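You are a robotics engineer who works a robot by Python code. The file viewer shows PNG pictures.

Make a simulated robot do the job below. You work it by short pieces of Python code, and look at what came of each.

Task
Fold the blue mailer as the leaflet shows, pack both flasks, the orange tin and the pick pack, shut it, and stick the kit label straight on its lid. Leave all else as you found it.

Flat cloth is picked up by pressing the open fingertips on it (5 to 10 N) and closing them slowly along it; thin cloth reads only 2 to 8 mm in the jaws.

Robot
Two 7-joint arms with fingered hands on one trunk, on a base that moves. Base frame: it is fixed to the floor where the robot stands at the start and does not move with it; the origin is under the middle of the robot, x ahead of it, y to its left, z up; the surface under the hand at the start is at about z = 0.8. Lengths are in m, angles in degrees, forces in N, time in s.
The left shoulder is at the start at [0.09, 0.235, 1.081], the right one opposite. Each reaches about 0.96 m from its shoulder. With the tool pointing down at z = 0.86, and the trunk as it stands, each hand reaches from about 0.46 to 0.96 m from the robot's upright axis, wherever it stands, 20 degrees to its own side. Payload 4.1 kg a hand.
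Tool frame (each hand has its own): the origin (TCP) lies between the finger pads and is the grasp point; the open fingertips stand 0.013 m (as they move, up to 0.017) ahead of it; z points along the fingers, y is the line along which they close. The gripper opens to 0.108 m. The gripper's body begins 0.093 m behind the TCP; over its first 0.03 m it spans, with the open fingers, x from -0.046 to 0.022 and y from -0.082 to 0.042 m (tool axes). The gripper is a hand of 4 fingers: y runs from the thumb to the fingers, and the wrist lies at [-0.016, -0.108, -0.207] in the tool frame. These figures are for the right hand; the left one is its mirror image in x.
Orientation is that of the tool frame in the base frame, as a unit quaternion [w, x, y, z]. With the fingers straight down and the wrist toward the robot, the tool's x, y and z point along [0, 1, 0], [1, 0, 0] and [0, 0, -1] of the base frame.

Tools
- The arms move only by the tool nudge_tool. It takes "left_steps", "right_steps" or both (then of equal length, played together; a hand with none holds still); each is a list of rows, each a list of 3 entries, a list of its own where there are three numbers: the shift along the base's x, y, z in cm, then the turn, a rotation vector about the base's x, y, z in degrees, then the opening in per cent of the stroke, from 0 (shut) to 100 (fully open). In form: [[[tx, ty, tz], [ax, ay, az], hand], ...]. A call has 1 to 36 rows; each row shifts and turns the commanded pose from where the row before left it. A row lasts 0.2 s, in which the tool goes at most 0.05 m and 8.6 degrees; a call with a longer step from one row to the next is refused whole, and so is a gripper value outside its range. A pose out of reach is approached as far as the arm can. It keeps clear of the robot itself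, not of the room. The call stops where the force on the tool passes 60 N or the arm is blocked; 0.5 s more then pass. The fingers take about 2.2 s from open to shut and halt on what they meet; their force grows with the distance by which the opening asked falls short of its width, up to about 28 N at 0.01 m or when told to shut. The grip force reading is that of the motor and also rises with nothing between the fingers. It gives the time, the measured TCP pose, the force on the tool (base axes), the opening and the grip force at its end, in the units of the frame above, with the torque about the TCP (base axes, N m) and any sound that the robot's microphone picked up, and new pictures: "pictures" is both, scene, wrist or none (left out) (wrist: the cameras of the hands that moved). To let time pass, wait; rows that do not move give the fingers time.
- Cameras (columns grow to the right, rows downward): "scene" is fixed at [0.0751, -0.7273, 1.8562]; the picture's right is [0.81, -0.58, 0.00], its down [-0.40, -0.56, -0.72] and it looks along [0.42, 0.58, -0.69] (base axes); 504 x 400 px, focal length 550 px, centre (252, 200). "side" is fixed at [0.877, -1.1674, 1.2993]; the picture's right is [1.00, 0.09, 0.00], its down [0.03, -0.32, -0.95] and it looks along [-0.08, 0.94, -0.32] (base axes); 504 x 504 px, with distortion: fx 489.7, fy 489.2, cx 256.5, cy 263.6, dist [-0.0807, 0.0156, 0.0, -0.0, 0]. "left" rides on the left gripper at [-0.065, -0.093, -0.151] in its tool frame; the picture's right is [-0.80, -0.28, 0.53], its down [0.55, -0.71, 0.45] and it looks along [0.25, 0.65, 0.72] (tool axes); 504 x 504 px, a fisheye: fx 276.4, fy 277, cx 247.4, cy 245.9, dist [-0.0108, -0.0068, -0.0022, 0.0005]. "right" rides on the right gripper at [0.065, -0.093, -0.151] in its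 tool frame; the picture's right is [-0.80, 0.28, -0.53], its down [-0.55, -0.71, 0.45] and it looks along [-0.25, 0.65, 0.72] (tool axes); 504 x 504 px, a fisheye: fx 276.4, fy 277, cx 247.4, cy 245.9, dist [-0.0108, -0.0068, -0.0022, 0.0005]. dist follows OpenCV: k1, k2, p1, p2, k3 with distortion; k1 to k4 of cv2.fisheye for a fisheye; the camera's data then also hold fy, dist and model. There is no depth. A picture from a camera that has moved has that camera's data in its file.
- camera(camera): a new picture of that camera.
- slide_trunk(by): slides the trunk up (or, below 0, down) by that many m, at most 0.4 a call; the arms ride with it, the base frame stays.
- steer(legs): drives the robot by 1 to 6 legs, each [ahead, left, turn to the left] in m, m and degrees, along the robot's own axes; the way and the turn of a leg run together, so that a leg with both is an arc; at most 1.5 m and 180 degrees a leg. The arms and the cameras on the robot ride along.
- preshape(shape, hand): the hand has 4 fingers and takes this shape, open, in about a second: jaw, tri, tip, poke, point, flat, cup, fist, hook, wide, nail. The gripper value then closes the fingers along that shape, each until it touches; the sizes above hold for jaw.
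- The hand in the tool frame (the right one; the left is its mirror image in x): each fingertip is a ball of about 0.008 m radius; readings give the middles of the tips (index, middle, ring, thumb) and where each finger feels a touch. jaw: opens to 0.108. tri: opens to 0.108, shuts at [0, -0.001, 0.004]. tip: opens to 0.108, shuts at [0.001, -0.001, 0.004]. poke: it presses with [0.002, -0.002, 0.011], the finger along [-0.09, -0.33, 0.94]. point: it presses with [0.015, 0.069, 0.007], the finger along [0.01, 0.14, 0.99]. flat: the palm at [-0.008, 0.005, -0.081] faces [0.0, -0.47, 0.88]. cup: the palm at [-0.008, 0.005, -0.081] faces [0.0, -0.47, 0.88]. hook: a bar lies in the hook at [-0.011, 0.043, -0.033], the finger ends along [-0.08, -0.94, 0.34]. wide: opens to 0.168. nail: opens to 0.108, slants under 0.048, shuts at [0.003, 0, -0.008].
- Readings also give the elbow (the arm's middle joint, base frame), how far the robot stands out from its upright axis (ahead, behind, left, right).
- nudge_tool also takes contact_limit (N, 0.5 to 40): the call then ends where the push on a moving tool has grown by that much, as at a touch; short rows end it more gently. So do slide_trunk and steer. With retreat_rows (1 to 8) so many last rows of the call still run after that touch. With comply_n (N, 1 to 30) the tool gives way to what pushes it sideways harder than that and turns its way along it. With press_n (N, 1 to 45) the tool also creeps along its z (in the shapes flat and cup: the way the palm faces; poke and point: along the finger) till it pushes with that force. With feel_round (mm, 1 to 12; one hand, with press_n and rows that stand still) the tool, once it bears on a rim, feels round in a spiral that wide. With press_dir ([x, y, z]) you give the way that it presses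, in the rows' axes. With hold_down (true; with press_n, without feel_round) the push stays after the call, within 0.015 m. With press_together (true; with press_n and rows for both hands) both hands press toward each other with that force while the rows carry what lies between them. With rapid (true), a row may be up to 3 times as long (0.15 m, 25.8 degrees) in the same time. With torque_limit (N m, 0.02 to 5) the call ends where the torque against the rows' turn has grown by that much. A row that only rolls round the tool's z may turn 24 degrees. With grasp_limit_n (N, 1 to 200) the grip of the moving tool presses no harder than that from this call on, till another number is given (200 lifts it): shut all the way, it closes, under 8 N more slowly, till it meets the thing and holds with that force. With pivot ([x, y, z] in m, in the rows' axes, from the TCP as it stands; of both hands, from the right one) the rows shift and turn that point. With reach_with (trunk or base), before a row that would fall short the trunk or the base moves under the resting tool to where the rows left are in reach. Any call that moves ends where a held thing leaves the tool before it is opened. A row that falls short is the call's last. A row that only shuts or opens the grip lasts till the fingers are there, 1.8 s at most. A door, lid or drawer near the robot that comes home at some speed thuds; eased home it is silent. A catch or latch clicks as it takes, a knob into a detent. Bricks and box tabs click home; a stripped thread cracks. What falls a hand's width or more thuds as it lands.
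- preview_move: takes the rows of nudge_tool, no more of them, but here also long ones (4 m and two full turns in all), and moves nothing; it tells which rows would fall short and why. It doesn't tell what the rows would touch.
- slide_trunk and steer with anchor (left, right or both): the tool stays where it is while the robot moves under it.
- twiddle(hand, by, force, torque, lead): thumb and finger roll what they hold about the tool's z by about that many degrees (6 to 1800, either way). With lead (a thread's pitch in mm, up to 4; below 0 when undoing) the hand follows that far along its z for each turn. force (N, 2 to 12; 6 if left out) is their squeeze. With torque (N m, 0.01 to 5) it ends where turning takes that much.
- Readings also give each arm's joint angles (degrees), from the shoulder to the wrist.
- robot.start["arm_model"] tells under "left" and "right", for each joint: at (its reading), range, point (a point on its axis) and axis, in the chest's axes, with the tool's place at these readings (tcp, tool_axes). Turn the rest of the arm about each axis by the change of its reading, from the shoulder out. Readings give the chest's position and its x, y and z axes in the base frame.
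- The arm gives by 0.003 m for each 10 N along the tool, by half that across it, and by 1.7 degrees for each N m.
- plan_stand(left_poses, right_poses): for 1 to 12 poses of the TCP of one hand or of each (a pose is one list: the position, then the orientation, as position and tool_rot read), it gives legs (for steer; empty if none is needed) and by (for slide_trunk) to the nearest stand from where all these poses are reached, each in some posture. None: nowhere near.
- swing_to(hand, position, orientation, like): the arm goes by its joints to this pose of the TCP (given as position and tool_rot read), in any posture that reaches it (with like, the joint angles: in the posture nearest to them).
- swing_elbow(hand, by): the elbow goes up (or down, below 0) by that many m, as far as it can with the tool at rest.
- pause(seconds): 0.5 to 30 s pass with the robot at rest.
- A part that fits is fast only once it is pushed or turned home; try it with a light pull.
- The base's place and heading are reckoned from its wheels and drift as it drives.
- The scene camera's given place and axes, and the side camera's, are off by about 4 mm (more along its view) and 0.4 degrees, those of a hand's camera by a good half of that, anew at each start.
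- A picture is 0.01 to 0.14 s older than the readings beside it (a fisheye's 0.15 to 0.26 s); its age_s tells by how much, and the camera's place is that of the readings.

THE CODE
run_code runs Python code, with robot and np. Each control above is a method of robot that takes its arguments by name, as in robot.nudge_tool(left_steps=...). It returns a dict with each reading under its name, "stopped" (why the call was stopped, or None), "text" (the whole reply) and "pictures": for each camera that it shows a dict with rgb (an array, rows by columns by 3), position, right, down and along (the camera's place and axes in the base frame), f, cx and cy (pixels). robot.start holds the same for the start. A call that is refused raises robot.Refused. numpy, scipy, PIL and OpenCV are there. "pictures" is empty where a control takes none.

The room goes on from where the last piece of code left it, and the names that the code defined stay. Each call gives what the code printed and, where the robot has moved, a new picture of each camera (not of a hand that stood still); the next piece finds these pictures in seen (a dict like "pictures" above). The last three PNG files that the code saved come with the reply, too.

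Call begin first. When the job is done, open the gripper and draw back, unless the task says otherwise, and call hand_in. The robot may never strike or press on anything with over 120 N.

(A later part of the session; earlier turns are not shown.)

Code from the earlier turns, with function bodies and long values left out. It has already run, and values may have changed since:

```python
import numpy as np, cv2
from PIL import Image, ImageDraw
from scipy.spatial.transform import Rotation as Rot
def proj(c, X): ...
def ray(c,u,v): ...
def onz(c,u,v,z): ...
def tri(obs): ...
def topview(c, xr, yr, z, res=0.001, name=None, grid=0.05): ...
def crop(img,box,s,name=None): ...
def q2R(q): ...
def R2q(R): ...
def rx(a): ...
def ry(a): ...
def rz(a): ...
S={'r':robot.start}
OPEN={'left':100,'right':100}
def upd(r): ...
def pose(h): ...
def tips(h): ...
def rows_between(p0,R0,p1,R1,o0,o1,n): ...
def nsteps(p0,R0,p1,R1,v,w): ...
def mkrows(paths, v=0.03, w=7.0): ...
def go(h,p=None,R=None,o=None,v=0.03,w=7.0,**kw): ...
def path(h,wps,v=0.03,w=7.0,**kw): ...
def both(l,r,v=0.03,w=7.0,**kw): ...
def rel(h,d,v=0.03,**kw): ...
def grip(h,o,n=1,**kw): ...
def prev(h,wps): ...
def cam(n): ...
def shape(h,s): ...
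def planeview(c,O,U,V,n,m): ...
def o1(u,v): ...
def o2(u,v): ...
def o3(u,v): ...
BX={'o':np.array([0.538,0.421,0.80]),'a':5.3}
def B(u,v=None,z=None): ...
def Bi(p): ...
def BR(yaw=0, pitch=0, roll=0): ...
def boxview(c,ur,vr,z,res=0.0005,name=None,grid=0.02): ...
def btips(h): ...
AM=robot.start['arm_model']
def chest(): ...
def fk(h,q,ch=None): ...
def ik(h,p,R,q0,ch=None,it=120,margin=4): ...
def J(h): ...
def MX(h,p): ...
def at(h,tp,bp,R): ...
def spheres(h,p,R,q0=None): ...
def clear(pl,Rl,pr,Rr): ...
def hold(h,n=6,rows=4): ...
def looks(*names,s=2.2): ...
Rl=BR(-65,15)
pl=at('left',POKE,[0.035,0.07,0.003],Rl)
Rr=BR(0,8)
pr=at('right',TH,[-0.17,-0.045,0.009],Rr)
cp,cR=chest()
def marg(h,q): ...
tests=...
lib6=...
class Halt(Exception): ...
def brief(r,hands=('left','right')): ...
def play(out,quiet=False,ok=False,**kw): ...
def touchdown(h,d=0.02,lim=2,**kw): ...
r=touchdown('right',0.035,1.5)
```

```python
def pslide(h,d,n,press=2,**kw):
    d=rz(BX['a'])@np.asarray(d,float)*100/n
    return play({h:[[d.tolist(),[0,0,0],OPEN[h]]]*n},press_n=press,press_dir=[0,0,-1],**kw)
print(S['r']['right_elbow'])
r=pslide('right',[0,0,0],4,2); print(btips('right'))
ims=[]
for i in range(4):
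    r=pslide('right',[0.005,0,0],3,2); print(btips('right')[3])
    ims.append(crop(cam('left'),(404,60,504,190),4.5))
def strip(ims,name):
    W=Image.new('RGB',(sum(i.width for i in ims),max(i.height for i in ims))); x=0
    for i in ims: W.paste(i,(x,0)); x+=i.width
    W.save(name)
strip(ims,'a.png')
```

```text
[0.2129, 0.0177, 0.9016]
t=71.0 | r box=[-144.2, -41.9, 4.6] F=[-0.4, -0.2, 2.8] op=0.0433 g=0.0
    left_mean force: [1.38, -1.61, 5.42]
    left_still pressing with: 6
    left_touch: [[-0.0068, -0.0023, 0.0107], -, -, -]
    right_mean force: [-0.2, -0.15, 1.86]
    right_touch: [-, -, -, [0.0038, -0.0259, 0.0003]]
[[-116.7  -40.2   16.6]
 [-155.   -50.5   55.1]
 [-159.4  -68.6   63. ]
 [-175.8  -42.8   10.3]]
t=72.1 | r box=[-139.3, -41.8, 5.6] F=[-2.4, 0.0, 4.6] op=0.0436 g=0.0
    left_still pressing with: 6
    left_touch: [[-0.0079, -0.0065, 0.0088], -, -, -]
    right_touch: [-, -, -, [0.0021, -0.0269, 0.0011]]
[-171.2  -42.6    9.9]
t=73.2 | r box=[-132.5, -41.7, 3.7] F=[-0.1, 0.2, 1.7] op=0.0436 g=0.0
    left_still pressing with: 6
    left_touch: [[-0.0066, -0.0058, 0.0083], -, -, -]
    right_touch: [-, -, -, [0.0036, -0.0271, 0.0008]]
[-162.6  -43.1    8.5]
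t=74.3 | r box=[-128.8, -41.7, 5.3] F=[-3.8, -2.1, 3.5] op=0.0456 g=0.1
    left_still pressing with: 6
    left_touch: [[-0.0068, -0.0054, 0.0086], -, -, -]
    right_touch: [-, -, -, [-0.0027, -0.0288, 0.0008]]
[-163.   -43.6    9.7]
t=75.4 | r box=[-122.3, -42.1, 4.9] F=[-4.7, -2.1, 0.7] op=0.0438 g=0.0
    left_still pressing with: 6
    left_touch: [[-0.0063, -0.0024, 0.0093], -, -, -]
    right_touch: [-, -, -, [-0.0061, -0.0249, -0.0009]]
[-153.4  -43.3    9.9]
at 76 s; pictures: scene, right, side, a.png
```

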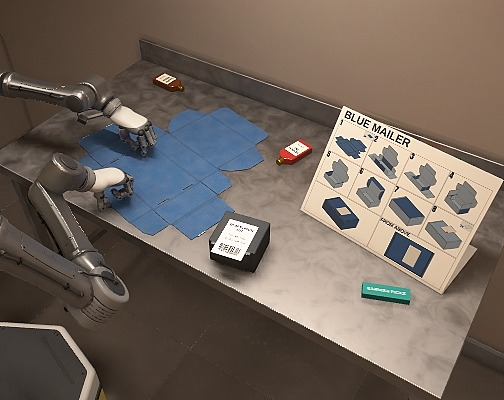

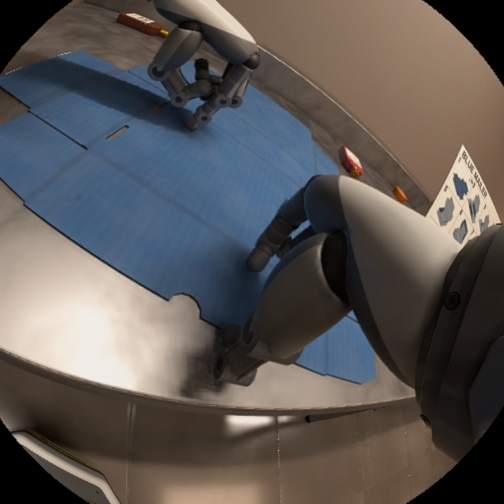

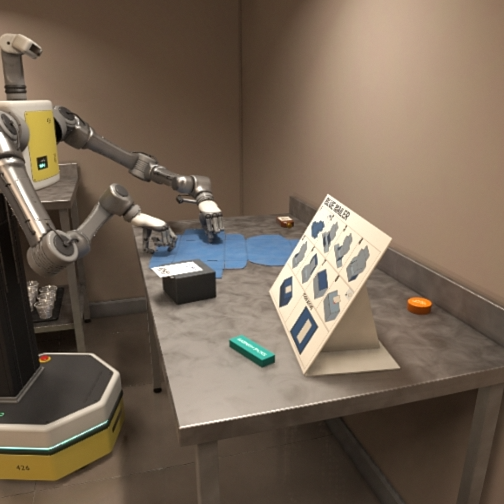

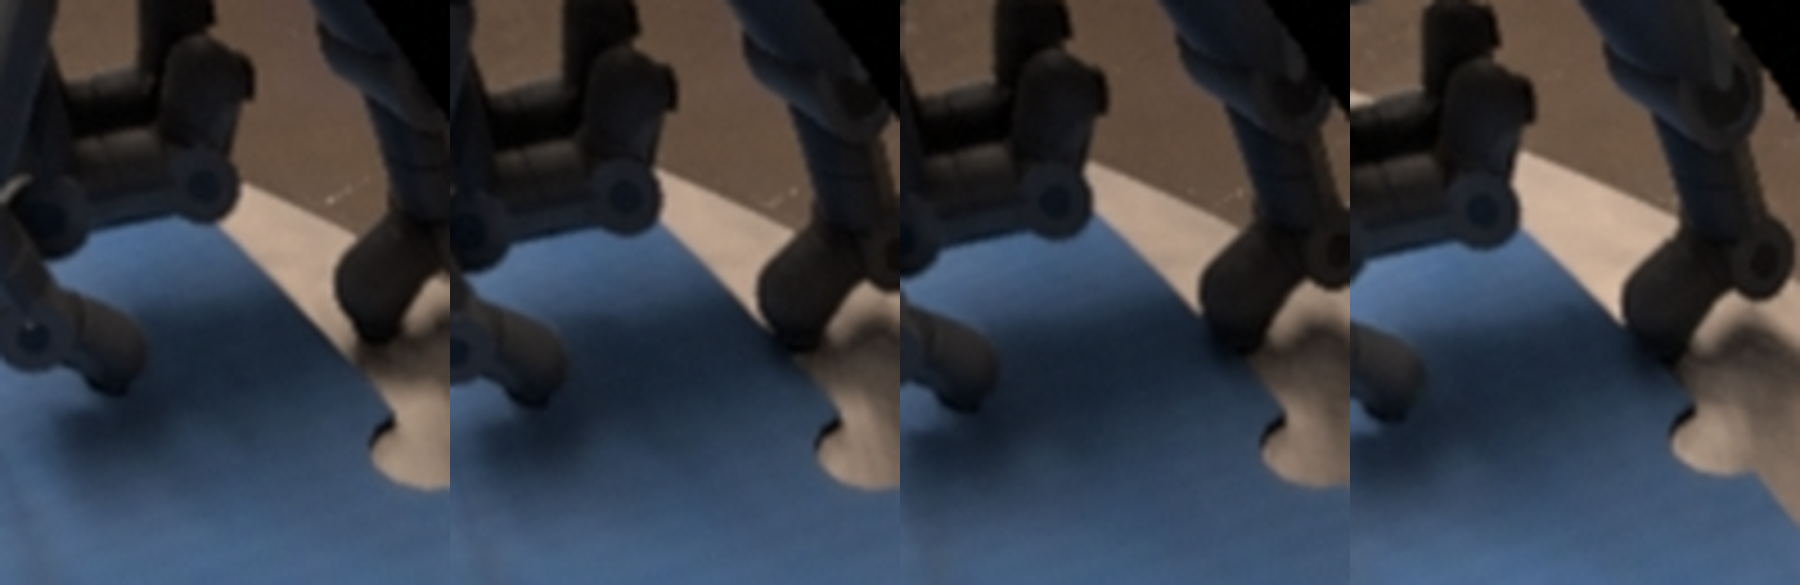

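```python
def brel(h,d,v=0.03,**kw): return rel(h,rz(BX['a'])@np.asarray(d,float),v=v,**kw)
def steps(h,ds,**kw):
    return play({h:[[(rz(BX['a'])@np.asarray(d,float)*100).tolist(),[0,0,0],OPEN[h]] for d in ds]},**kw)
ims=[]
for d in ([0.0003,0,0.002],[0.0006,0,0.002]):
    r=steps('right',[d]*4); print(btips('right')[3])
    ims.append(crop(cam('left'),(354,40,504,220),4.5))
strip(ims,'a.png')
```

```text
t=76.8 | r box=[-122.3, -41.4, 10.5] F=[-0.1, -0.1, 0.3] op=0.0421 g=0.0
    left_still pressing with: 6
    left_touch: [[-0.0069, -0.0074, 0.008], -, -, -]
[-151.   -42.3   15.8]
t=78.1 | r box=[-119.3, -42.6, 20.5] F=[0.1, -0.3, -0.6] op=0.0434 g=0.2
    left_still pressing with: 6
    left_touch: [[-0.0076, -0.0101, 0.0074], -, -, -]
[-149.6  -43.4   25.9]
at 78 s; pictures: scene, right, side, a.png
```

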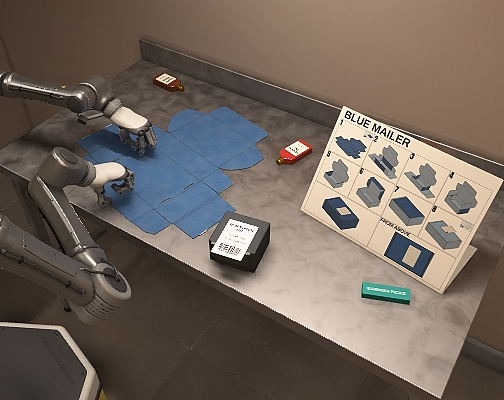

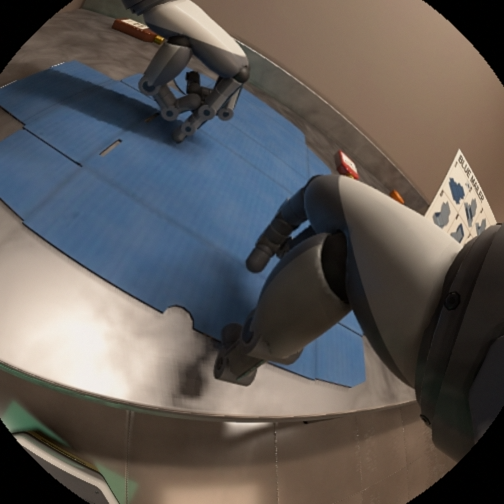

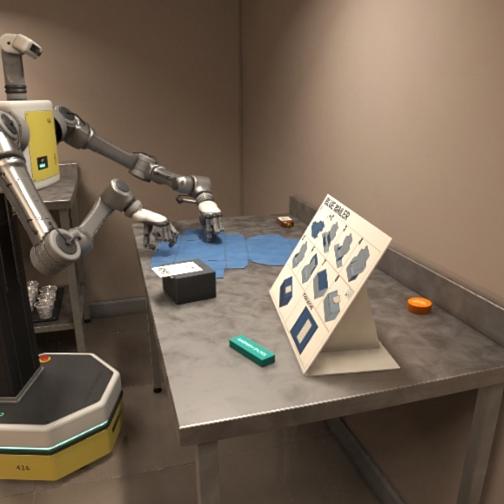

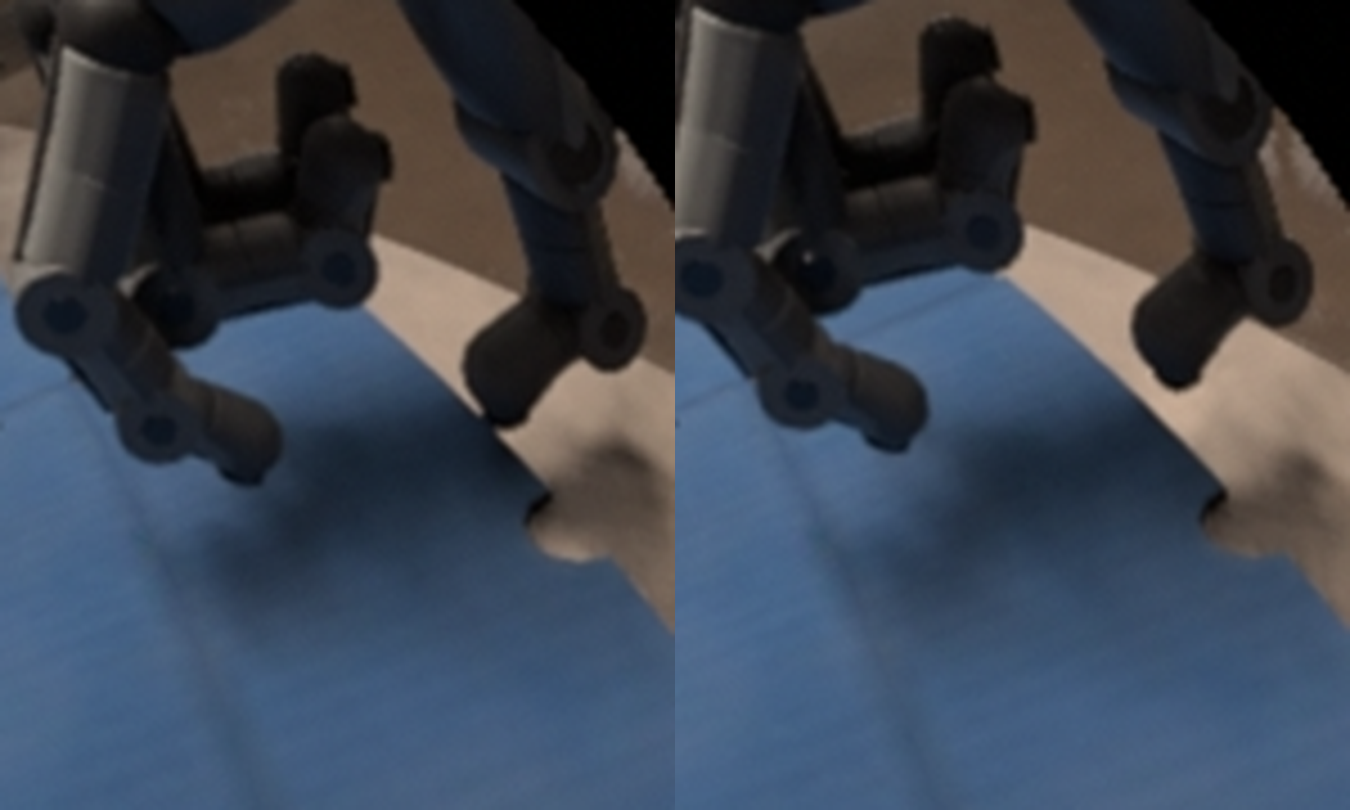

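```python
brief(S['r']); print(S['r']['left_fingertips'], btips('left'))
rel('right',[0,0,0.05]); rel('left',[0,0,0.07])
cl=cam('left'); cr=cam('right')
boxview(cl,(-0.2,0.2),(-0.3,0.3),0.002,0.0005,'a.png')
boxview(cr,(-0.2,0.2),(-0.3,0.3),0.002,0.0005,'b.png')
```

```text
t=78.1 | l box=[35.6, 68.6, 11.7] F=[-0.7, -0.3, 3.9] op=0.0002 g=0.0 | r box=[-119.3, -42.6, 20.5] F=[0.1, -0.3, -0.6] op=0.0434 g=0.2
    left_still pressing with: 6
    left_touch: [[-0.0076, -0.0101, 0.0074], -, -, -]
[[-0.0052, -0.0109, -0.0017], [0.0105, -0.004, -0.0507], [0.0271, -0.0065, -0.0589], [-0.0067, -0.004, -0.0443]] [[26.3 76.3 10.5]
 [38.  88.4 59.6]
 [51.2 99.5 66.9]
 [23.1 79.7 53.5]]
t=79.1 | r box=[-118.0, -42.5, 69.5] F=[-0.3, -0.4, 0.0] op=0.0434 g=0.0
    left_still pressing with: 6
    left_touch: [[-0.0069, -0.0077, 0.0076], -, -, -]
t=80.3 | l box=[36.7, 71.8, 81.6] F=[-0.1, -0.1, -0.7] op=0.0002 g=0.0
at 80 s; pictures: scene, right, left, side, a.png, b.png
```

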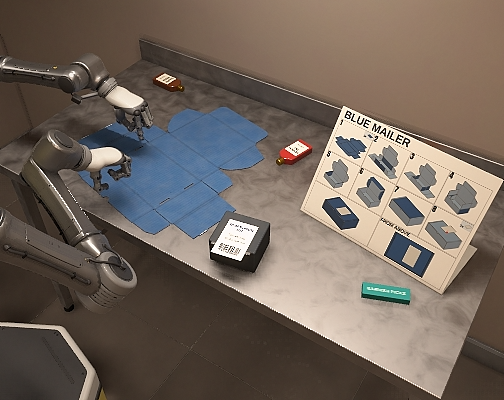

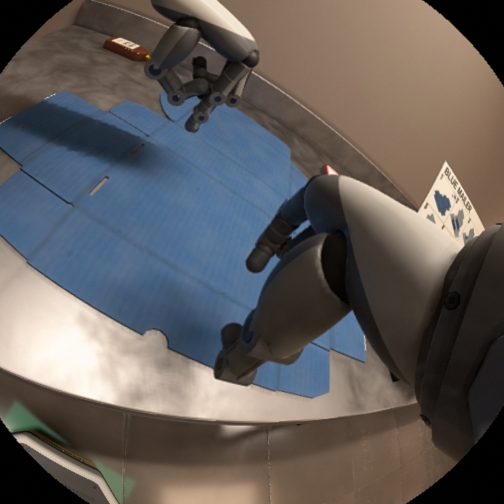

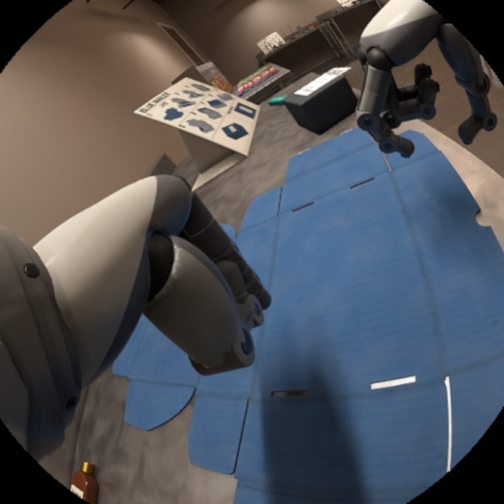

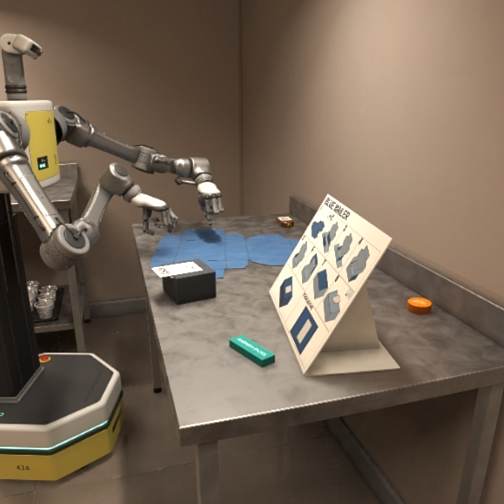

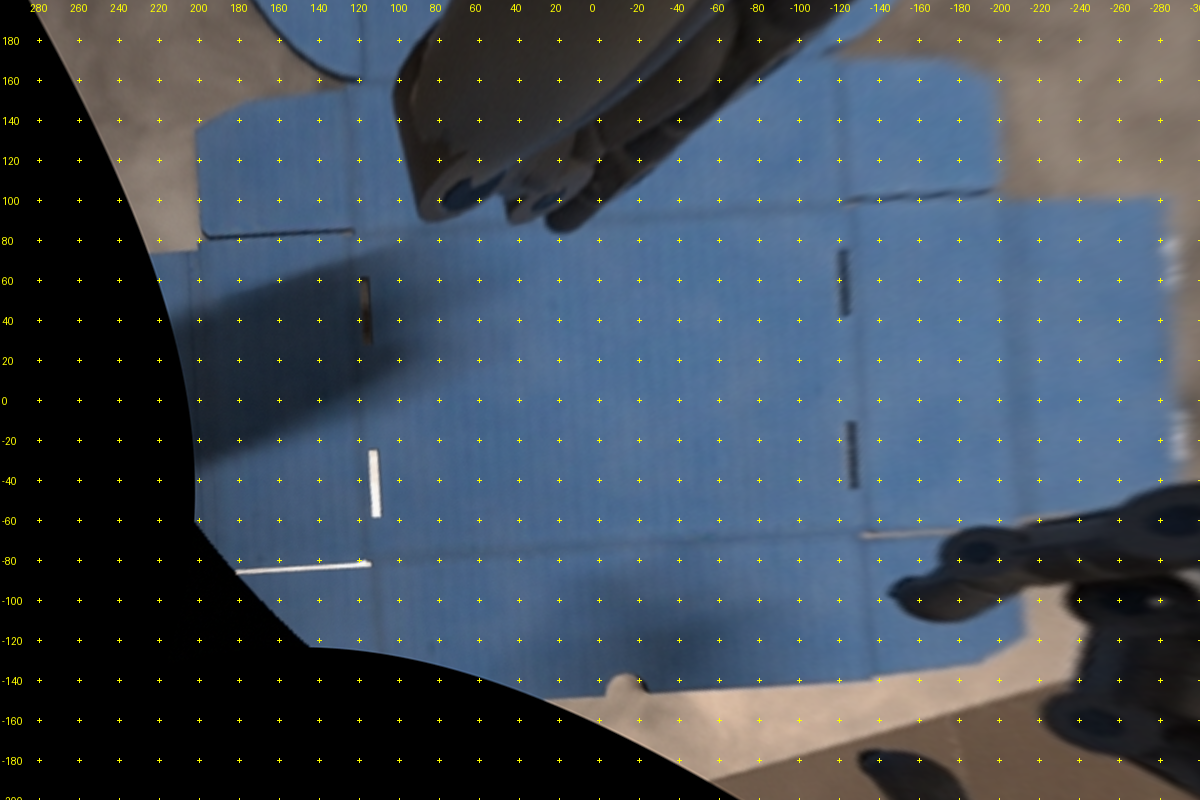

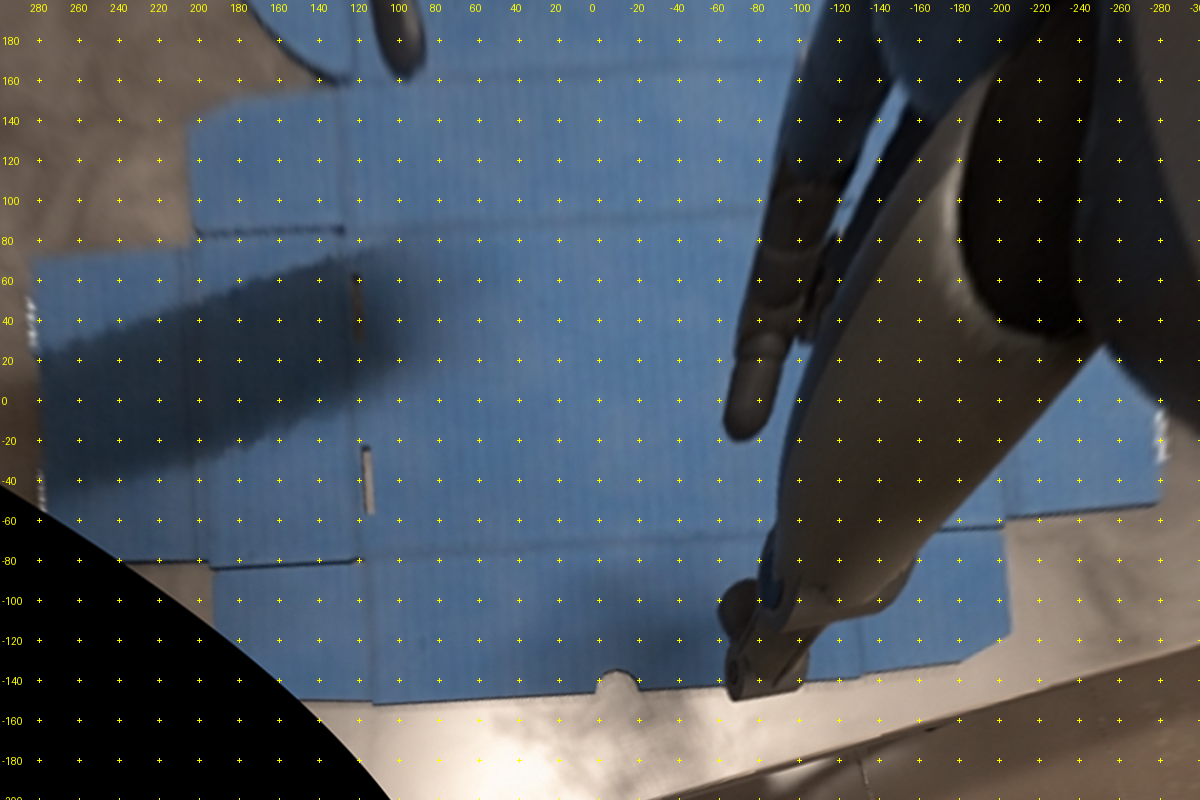

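```python
BX['o']=B(0.009,-0.003,0); BX['a']=5.4+3.1
def cam(n):
    r=robot.camera(camera=n); c=dict(r['pictures'][n]); c['name']=n
    if n in('left','right'):
        c['tp'],c['tR']=pose(n); c['raw']=np.array([c['right'],c['down'],c['along']]).T,np.array(c['position'])
        if n in CAL: applycal(c,CAL[n])
    return c
CAL={}
def applycal(c,x):
    R0,p0=c['raw']; R=R0@Rot.from_rotvec(x[:3]).as_matrix()
    c['position']=p0+R0@x[3:6]; c['right'],c['down'],c['along']=R.T
    return c
shape('left','fist'); shape('right','fist')
views=[]
for (u,v,z,yaw,pit) in [(0.05,0.22,0.15,0,0),(0.1,0.24,0.22,-40,0),(0.05,0.24,0.12,-70,10),(0.12,0.26,0.2,-85,-5),(0.0,0.2,0.08,-30,15),(0.12,0.25,0.12,20,0)]:
    both([(B(u,v,z),BR(yaw,pit))],[(B(u,-v,z),BR(-yaw,pit))],quiet=True)
    robot.pause(seconds=0.5)
    views+= [cam('left'),cam('right')]
strip([crop(c,(0,0,504,504),0.62) for c in views[0::2]],'a.png')
strip([crop(c,(0,0,504,504),0.62) for c in views[1::2]],'b.png')
```

```text
at 100 s; pictures: scene, right, left, side, a.png, b.png
```

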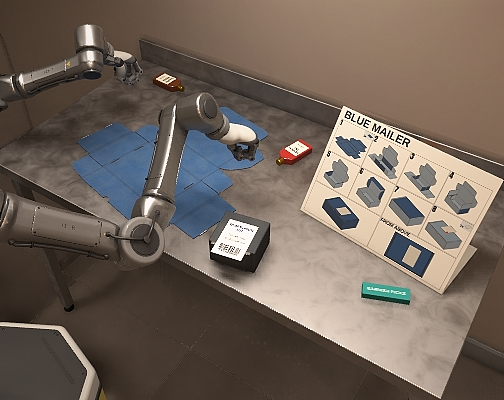

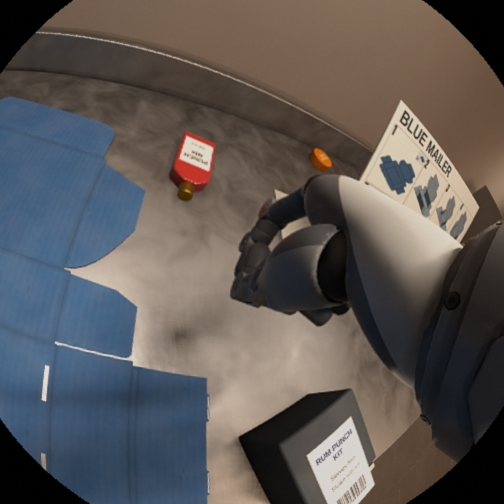

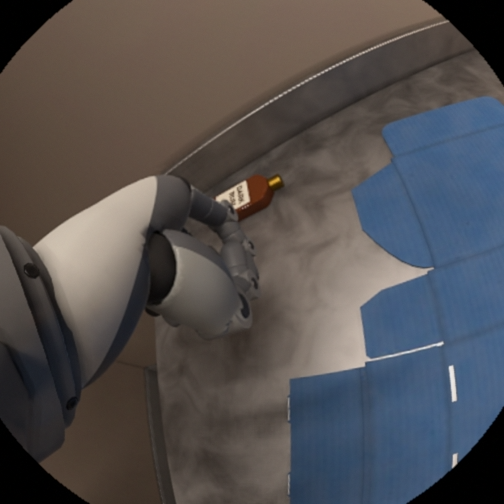

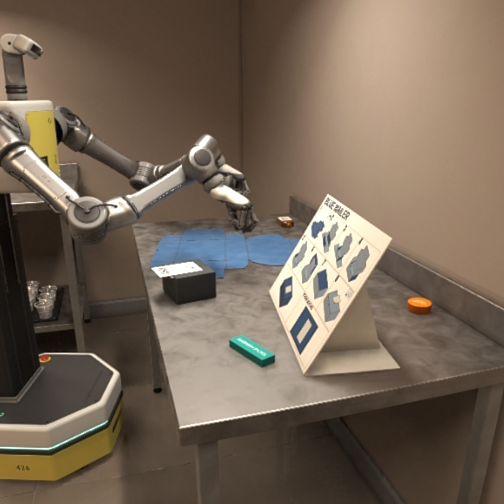

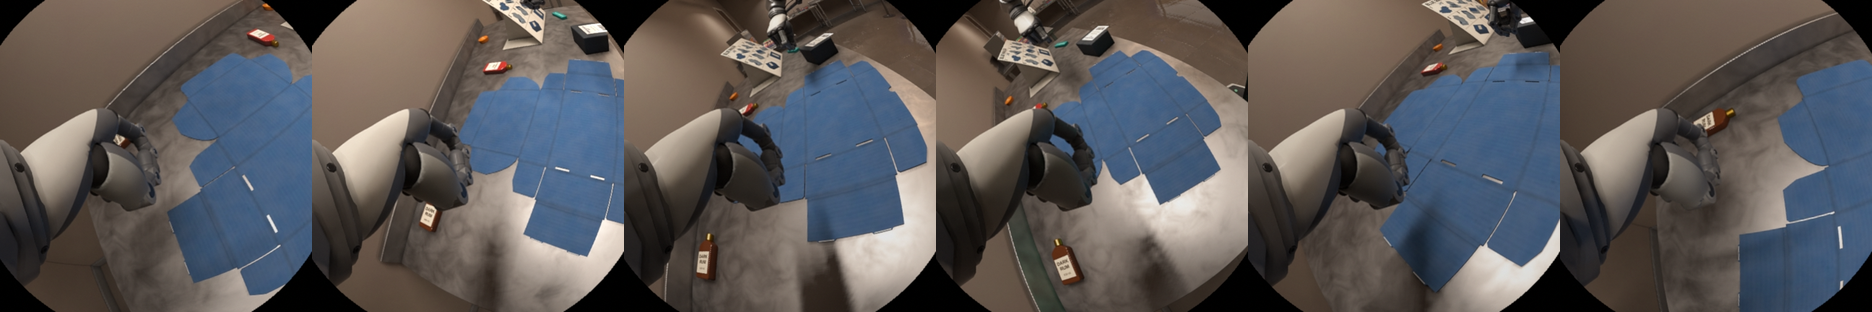

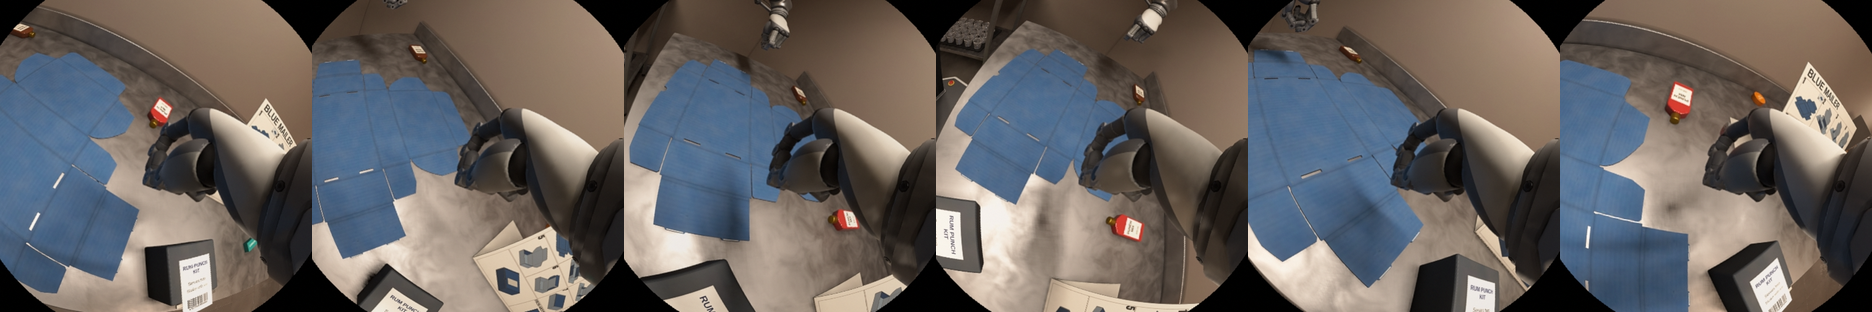

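```python
from scipy.optimize import least_squares
from scipy.ndimage import map_coordinates
half=[((-155,15),(-155,118)),((-153,128),(-149.5,170)),((-134,198),(-90,198)),((-78,208),(-75.5,274)),((-20,278),(20,278)),((75.5,274),(78,208)),((90,198),(134,198)),((149.5,170),(153,130)),((232,181),(284,181)),((290,176),(310,120)),((324,110),(368,110)),((389,90),(389,5))]
segs=[(np.array(a)/1e3,np.array(b)/1e3) for a,b in half]+[(np.array([b[0],-b[1]])/1e3,np.array([a[0],-a[1]])/1e3) for a,b in half]
def chroma(c):
    im=c['rgb'].astype(float); return (im[...,2]-im[...,0])
def handmask(n):
    m=np.zeros((504,504),np.uint8); cv2.circle(m,(250,250),300,1,-1)
    pg=np.array([(222,300),(235,235),(260,190),(320,165),(360,172),(504,215),(504,504),(410,504),(405,395),(320,335)])
    if n=='left': pg=np.c_[494-pg[:,0],pg[:,1]]; pg[5:7,0]=0
    cv2.fillPoly(m,[pg.astype(np.int32)],0); m[:4]=0;m[-4:]=0;m[:,:4]=0;m[:,-4:]=0
    return m
HM={n:handmask(n) for n in('left','right')}
def edgeobs(c,segs,zz=0.0015,rng=0.009):
    ch=chroma(c); out=[]
    for k,(a,b) in enumerate(segs):
        t=(b-a)/np.linalg.norm(b-a); n=np.array([-t[1],t[0]])
        for s in np.linspace(0.05,0.95,5):
            d=np.linspace(-rng,rng,73); q=a+(b-a)*s+d[:,None]*n
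            uv=proj(c,B(np.c_[q,np.full(len(d),zz)]))
            if uv.min()<0 or uv.max()>503 or uv[:,1].max()>ch.shape[0]-1: continue
            if c['name'] in HM and HM[c['name']][uv[:,1].astype(int),uv[:,0].astype(int)].min()==0: continue
            pr_=map_coordinates(ch,[uv[:,1],uv[:,0]],order=1); e0,e1=pr_[:6].mean(),pr_[-6:].mean()
            if abs(e0-e1)<40: continue
            f=(pr_-e1)/(e0-e1); i=np.where((f[:-1]>=0.5)&(f[1:]<0.5))[0]
            if len(i)!=1: continue
            i=i[0]; w=(f[i]-0.5)/(f[i]-f[i+1]); out.append((k,s,*(uv[i]*(1-w)+uv[i+1]*w)))
    return out
def rays(c,uv): return np.array([ray(dict(c,right=np.array([1.,0,0]),down=np.array([0,1.,0]),along=np.array([0,0,1.])),u,v) for u,v in uv])
OB=[]
for c in views:
    o=np.array(edgeobs(c,segs)); OB.append((c,o,rays(c,o[:,2:])))
print([len(o[1]) for o in OB])
SA=np.array([s[0] for s in segs]); SB=np.array([s[1] for s in segs]); ST=(SB-SA)/np.linalg.norm(SB-SA,axis=1)[:,None]; SN=np.c_[-ST[:,1],ST[:,0]]
def resid(x,reg=True):
    out=[]; off=x[15:27]
    for c,o,d in OB:
        xx=x[:6] if c['name']=='left' else x[6:12]
        R0,p0=c['raw']; R=R0@Rot.from_rotvec(xx[:3]).as_matrix(); p=p0+R0@xx[3:6]
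        D=d@R.T; t=(0.8015-p[2])/D[:,2]; X=(Bi(p+D*t[:,None])-[x[12],x[13],0])@rz(x[14]*57.3)
        k=o[:,0].astype(int); out.append((((X[:,:2]-SA[k])*SN[k]).sum(1)-off[k%12])/(t*0.002))
    if reg: out+= [x[0:3]/0.004,x[3:6]/0.002,x[6:9]/0.004,x[9:12]/0.002,off/0.002]
    return np.concatenate(out)
x0=np.zeros(27); print(np.std(resid(x0,False)))
s=least_squares(resid,x0,loss='soft_l1',x_scale=0.002); x=s.x
print(np.std(resid(x,False)),np.median(np.abs(resid(x,False))))
print('L',np.degrees(x[:3]).round(2),(x[3:6]*1e3).round(1),'R',np.degrees(x[6:9]).round(2),(x[9:12]*1e3).round(1),'box',(x[12:14]*1e3).round(1),np.degrees(x[14]).round(2),(x[15:]*1e3).round(1))
```

```text
[78, 76, 79, 74, 75, 79, 79, 82, 69, 58, 45, 45]
2.5077131048575527
0.8643046071319 0.49477758654619086
L [-0.26 -0.01 -0.34] [-1.9  0.9 -0.8] R [ 0.2  -0.09 -0.33] [ 3.   2.1 -0.8] box [-0.5 -0.2] 0.5 [ 0.8  0.6  1.9 -0.5  2.5  1.5  1.6  2.1 -0.6 -0.6  0.1 -1.8]
at 100 s; pictures: none, as the robot has not moved
```

```python
CAL['left']=x[:6].copy(); CAL['right']=x[6:12].copy()
BX['o']=B(x[12],x[13],0); BX['a']+=np.degrees(x[14]); print(BX)
lib7 = r'''
ANG=dict(F=0,Bk=0,eFL=0,eFR=0,eBL=0,eBR=0,SL=0,SR=0,IL=0,IR=0,lid=0,tuck=0,wL=0,wR=0)
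def hinge(p,ax,a):
    R=Rot.from_rotvec(np.array(ax,float)*np.radians(a)).as_matrix(); p=np.array([p[0],p[1],0.])/1e3
    T=np.eye(4); T[:3,:3]=R; T[:3,3]=p-R@p; return T
def panels(A=None):
    A=dict(ANG,**(A or {})); out={}
    def put(n,T,pts,s=1):
        q=np.array([[a/1e3,s*b/1e3,0,1] for a,b in pts])@T.T; out[n]=q[:,:3]+[0,0,0.001]
    I=np.eye(4); put('base',I,[(-81.3,124.5),(81.3,124.5),(81.3,-124.5),(-81.3,-124.5)])
    TF=hinge((-81.3,0),(0,1,0),A['F']); put('F',TF,[(-81.3,122.5),(-155,122.5),(-155,-122.5),(-81.3,-122.5)])
    TB=hinge((81.3,0),(0,-1,0),A['Bk']); put('Bk',TB,[(81.3,122.5),(157,122.5),(157,-122.5),(81.3,-122.5)])
    TL=TB@hinge((157,0),(0,-1,0),A['lid']); put('lid',TL,[(157,114),(317,114),(317,-114),(157,-114)])
    TT=TL@hinge((317,0),(0,-1,0),A['tuck']); put('tuck',TT,[(317,110),(372,110),(387,95),(387,-95),(372,-110),(317,-110)])
    for s,n in ((1,'L'),(-1,'R')):
        put('eF'+n,TF@hinge((0,s*122.5),(s,0,0),A['eF'+n]),[(-83.5,122.5),(-85,198.5),(-137,198.5),(-149,174),(-153,122.5)],s)
        put('eB'+n,TB@hinge((0,s*122.5),(s,0,0),A['eB'+n]),[(83.5,122.5),(85,198.5),(137,198.5),(149,174),(153,122.5)],s)
        TS=hinge((0,s*124.5),(s,0,0),A['S'+n]); put('S'+n,TS,[(-81.3,124.5),(-81.3,200),(81.3,200),(81.3,124.5)],s)
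        TI=TS@hinge((0,s*200),(s,0,0),A['I'+n]/2)@hinge((0,s*206),(s,0,0),A['I'+n]/2); put('I'+n,TI,[(-78,206),(-75.5,278),(75.5,278),(78,206)],s)
        put('w'+n,TL@hinge((0,s*114),(s,0,0),A['w'+n]),[(159,114),(168,138),(192,162),(228,180.5),(288,180.5),(312,114)],s)
    return out
def overlay(c,A=None,s=2.2,name=None,box=None,only=None,pts=()):
    box=box or (0,0,c['rgb'].shape[1],c['rgb'].shape[0])
    im=crop(c,box,s); d=ImageDraw.Draw(im)
    for n,q in panels(A).items():
        if only and n not in only: continue
        pl_=np.vstack([np.linspace(q[i],q[(i+1)%len(q)],12) for i in range(len(q))])
        uv=(proj(c,B(pl_))-box[:2]+0.5)*s-0.5
        for a,b in zip(uv[:-1],uv[1:]):
            if np.abs(a-b).max()<300: d.line([tuple(a),tuple(b)],fill=(255,255,0))
    for p in pts:
        u,v=(proj(c,B(np.array(p,float)))-box[:2]+0.5)*s-0.5; d.ellipse([u-3,v-3,u+3,v+3],outline=(255,0,0))
    if name: im.save(name)
    return im
'''
open('lib7.py','w').write(lib7); exec(lib7)
shape('left','jaw'); shape('right','nail'); grip('right',40,quiet=True)
Rl=BR(-60,0); pl=B(0.02,0.02,0.0155)
Rr=BR(0,18); TH=np.array([-0.001,-0.0306,-0.0098])
for bp in ([-0.17,-0.03,0.009],[-0.14,-0.03,0.045]):
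    clear(pl,Rl,at('right',TH,bp,Rr),Rr)
pr=at('right',TH,[-0.168,-0.03,0.009],Rr)
prev('right',[(B(-0.03,-0.17,0.1),Rr,None),(pr+[0,0,0.03],Rr,None),(pr,Rr,None)]);
overlay(cam('left'),name='a.png'); overlay(cam('scene'),name='b.png',box=(50,80,330,280),s=4)
```

```text
{'o': array([0.54873876, 0.41879227, 0.8       ]), 'a': np.float64(8.996055701196337)}
gap 0.079 (np.int64(4), np.int64(3)) ik err 0.0000 0.0000 [ 44.  28. -51.  97.  49. -63.   5.] [ 13.  20. -60. 120. -28. -82.  63.]
gap 0.055 (np.int64(4), np.int64(3)) ik err 0.0000 0.0001 [ 44.  28. -51.  97.  49. -63.   5.] [ 18.  20. -58. 121. -22. -86.  61.]
every row is in reach
right fingertips at the last pose, as now bent (base frame): [[0.444, 0.373, 0.826], [0.402, 0.356, 0.856], [0.398, 0.338, 0.864], [0.389, 0.363, 0.808]]
at 105 s; pictures: scene, right, left, side, a.png, b.png
```

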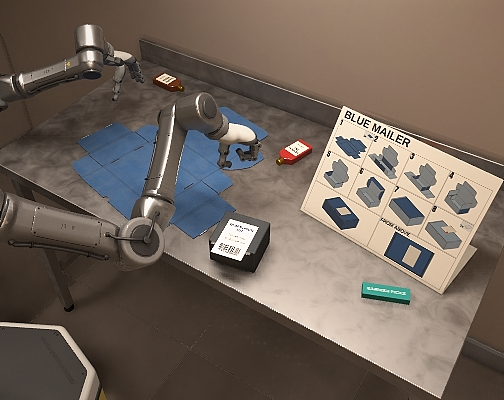

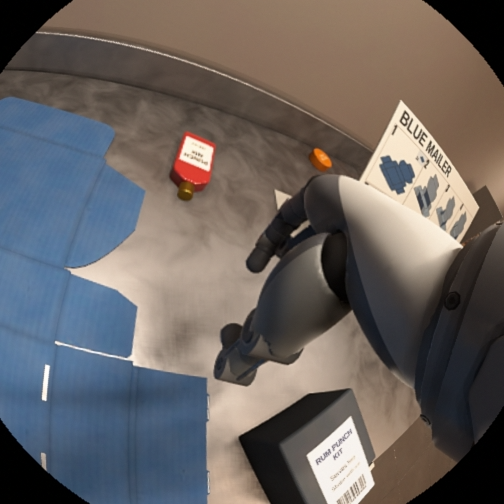

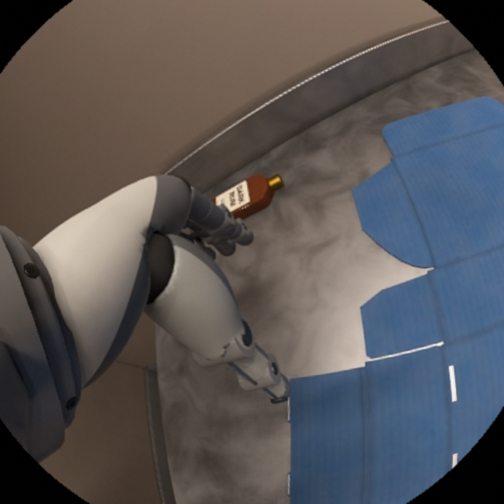

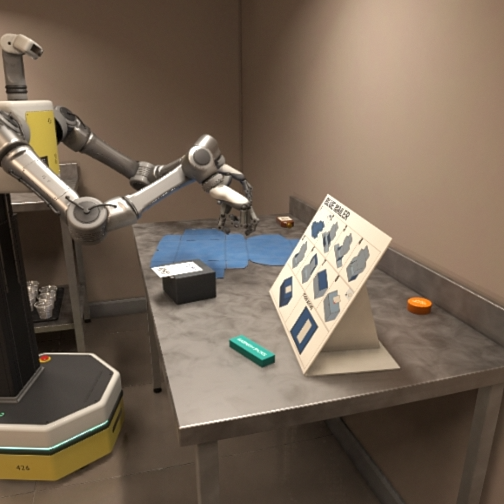

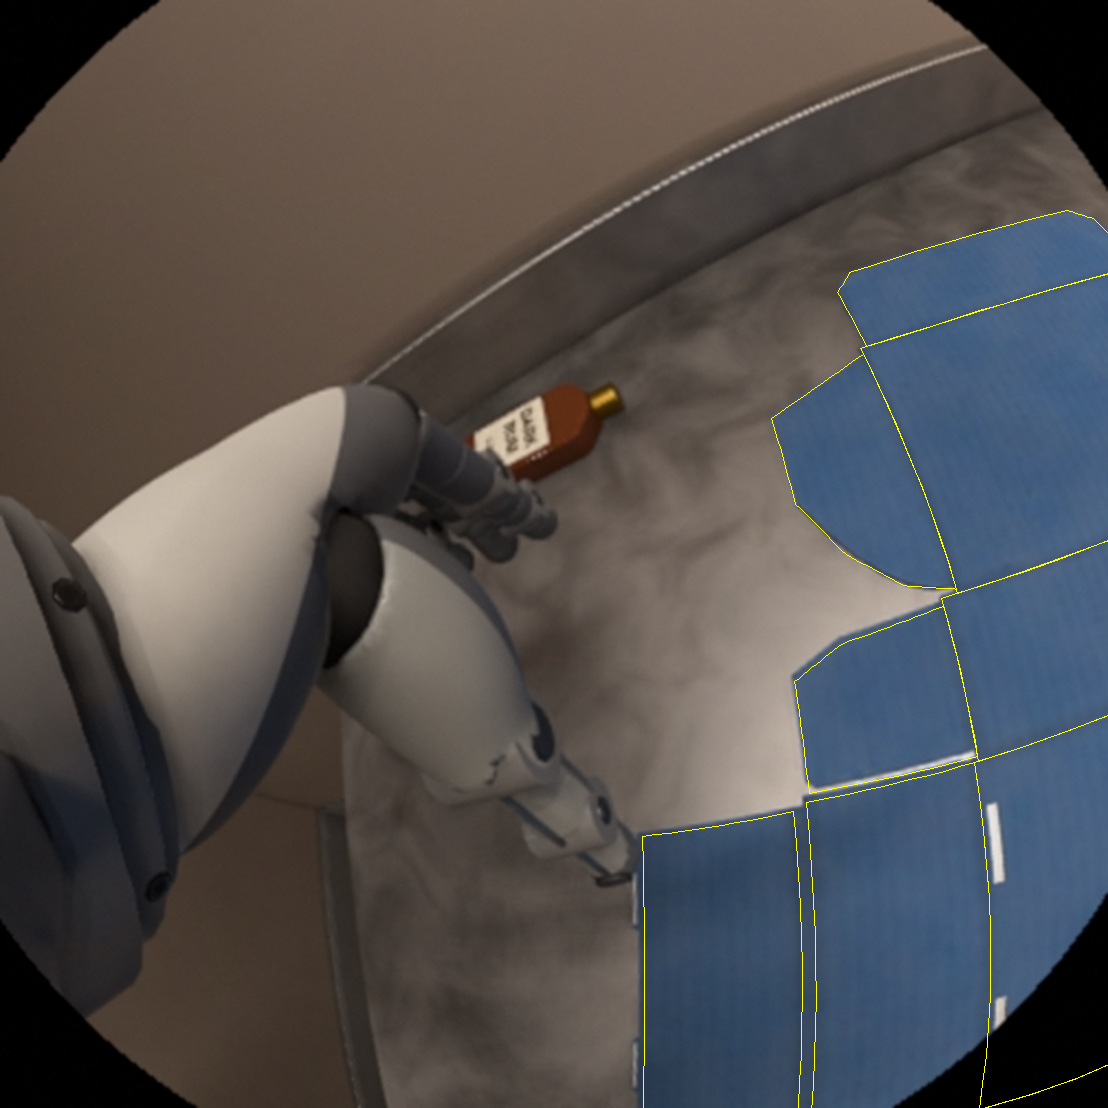

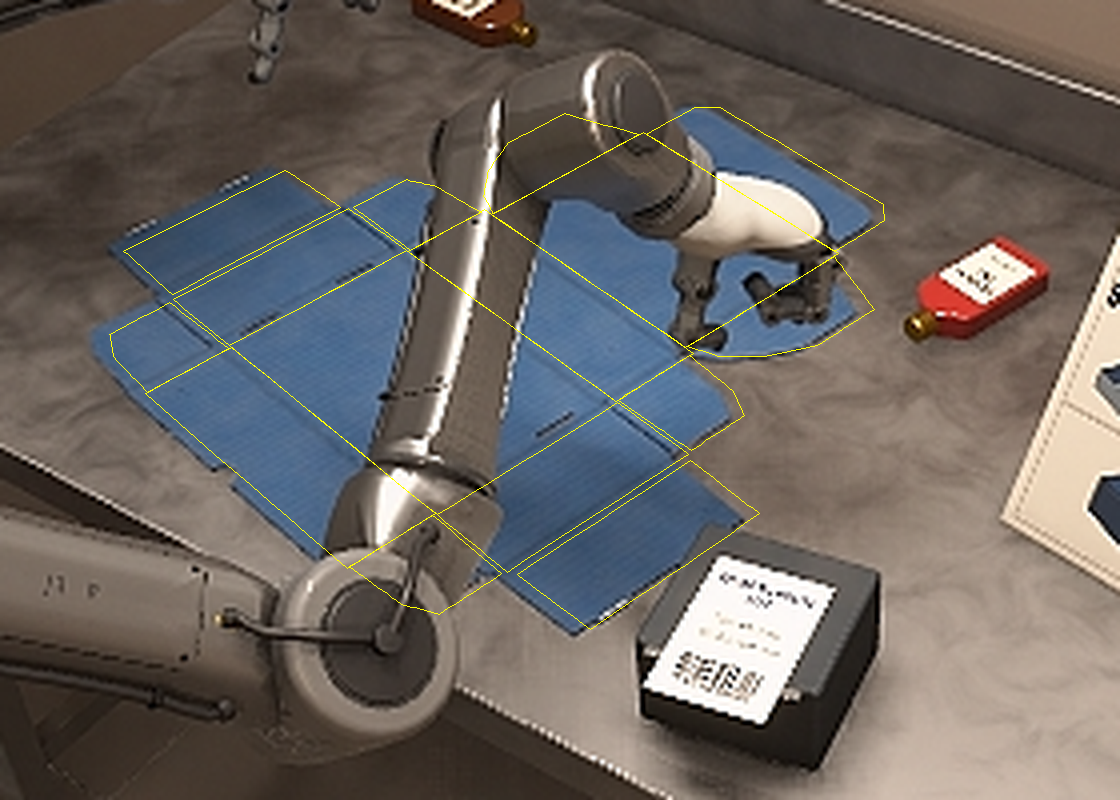

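```python
def cam(n):
    r=robot.camera(camera=n); c=dict(r['pictures'][n]); c['name']=n
    c['raw']=np.array([c['right'],c['down'],c['along']]).T,np.array(c['position'])
    if n in CAL: applycal(c,CAL[n])
    return c
def calfixed(n,rng=0.02):
    c=cam(n); xx=CAL.get(n,np.zeros(6))
    for rg in (rng,rng/2):
        o=np.array(edgeobs(c,segs,rng=rg)); d=rays(c,o[:,2:]); k=o[:,0].astype(int)
        def f(xx):
            R0,p0=c['raw']; R=R0@Rot.from_rotvec(xx[:3]).as_matrix(); p=p0+R0@xx[3:6]
            D=d@R.T; t=(0.8015-p[2])/D[:,2]; X=Bi(p+D*t[:,None])
            return np.r_[(((X[:,:2]-SA[k])*SN[k]).sum(1)-0.0008)/0.002,xx[:3]/0.007,xx[3:]/0.005]
        xx=least_squares(f,xx,loss='soft_l1',x_scale=0.003).x; applycal(c,xx)
    print(n,len(o),np.median(np.abs(f(xx))),np.degrees(xx[:3]).round(2),(xx[3:]*1e3).round(1)); CAL[n]=xx; return c
c=calfixed('scene'); c=calfixed('side',0.03); overlay(c,name='c.png',box=(130,210,310,290),s=7)
path('right',[(B(-0.03,-0.17,0.1),Rr,40),(pr+[0,0,0.025],Rr,40)])
path('left',[(pl+[0,0.03,0.1],Rl,70),(pl+[0,0,0.012],Rl,70)])
r=touchdown('left',0.03)
r=hold('left',14,6); print(btips('left'))
r=touchdown('right',0.035,1.5); print(btips('right'))
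r=pslide('right',[0,0,0],4,1.5); print(btips('right'))
c=cam('left'); crop(c,(0,0,504,504),2.2,'a.png'); overlay(cam('right'),name='b.png')
```

```text
scene 87 0.3272625016246396 [-0.01  0.51 -0.51] [-1.  -2.8 -1.2]
side 74 0.2746668613493389 [ 0.19 -0.14 -0.14] [4.6 7.5 3.5]
t=108.0 | r box=[-136.1, -28.4, 33.0] F=[0.9, -0.7, 0.3] op=0.0442 g=0.1
t=112.3 | l box=[21.1, 16.5, 28.1] F=[0.6, -0.4, -0.1] op=0.0761 g=0.1
t=114.4 | l box=[18.4, 16.4, 16.2] F=[0.4, -0.1, -0.2] op=0.0764 g=0.0
    left_touch: [-, [0.0123, 0.0459, 0.0129], -, -]
    stopped in row 8 (left hand): the force on the tool changed by as much as was asked
t=116.1 | l box=[18.6, 17.0, 13.9] F=[0.0, 0.7, 13.9] op=0.0747 g=0.1
    left_mean force: [0.26, 0.22, 11.77]
    left_still pressing with: 14
    left_touch: [-, [0.0096, 0.0453, 0.0133], -, [0.0022, -0.0517, 0.0117]]
    right_mean force: [0.18, 0.04, 0.01]
[[ 34.4 -27.6  10.5]
 [ 49.6 -17.   10.1]
 [ 65.   -9.3  14.8]
 [ -1.   59.2  10.5]]
t=119.8 | r box=[-135.5, -29.8, 10.0] F=[0.1, -0.1, 0.6] op=0.0440 g=0.1
    left_still pressing with: 14
    left_touch: [[-0.0133, 0.0431, 0.0133], [0.0109, 0.0449, 0.0134], -, [0.0004, -0.0421, 0.0122]]
    stopped in row 16 (right hand): the force on the tool changed by as much as was asked
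[[-109.6  -28.8   26.1]
 [-156.1  -39.1   57.1]
 [-160.6  -56.4   64.7]
 [-166.2  -31.    10. ]]
t=120.9 | r box=[-135.0, -29.6, 9.7] F=[-1.8, 0.8, 1.9] op=0.0438 g=0.1
    left_mean force: [1.25, 0.3, 12.85]
    left_still pressing with: 14
    left_touch: [[-0.0127, 0.0439, 0.0132], [0.0117, 0.0449, 0.0127], -, [0.0008, -0.0439, 0.0126]]
    right_mean force: [-0.28, -0.18, 1.4]
    right_touch: [-, -, -, [0.0017, -0.036, -0.0023]]
[[-109.2  -28.7   25.7]
 [-155.5  -39.    56.8]
 [-160.   -56.3   64.5]
 [-165.8  -30.9    9.8]]
at 121 s; pictures: scene, right, left, side, c.png, a.png, b.png
```

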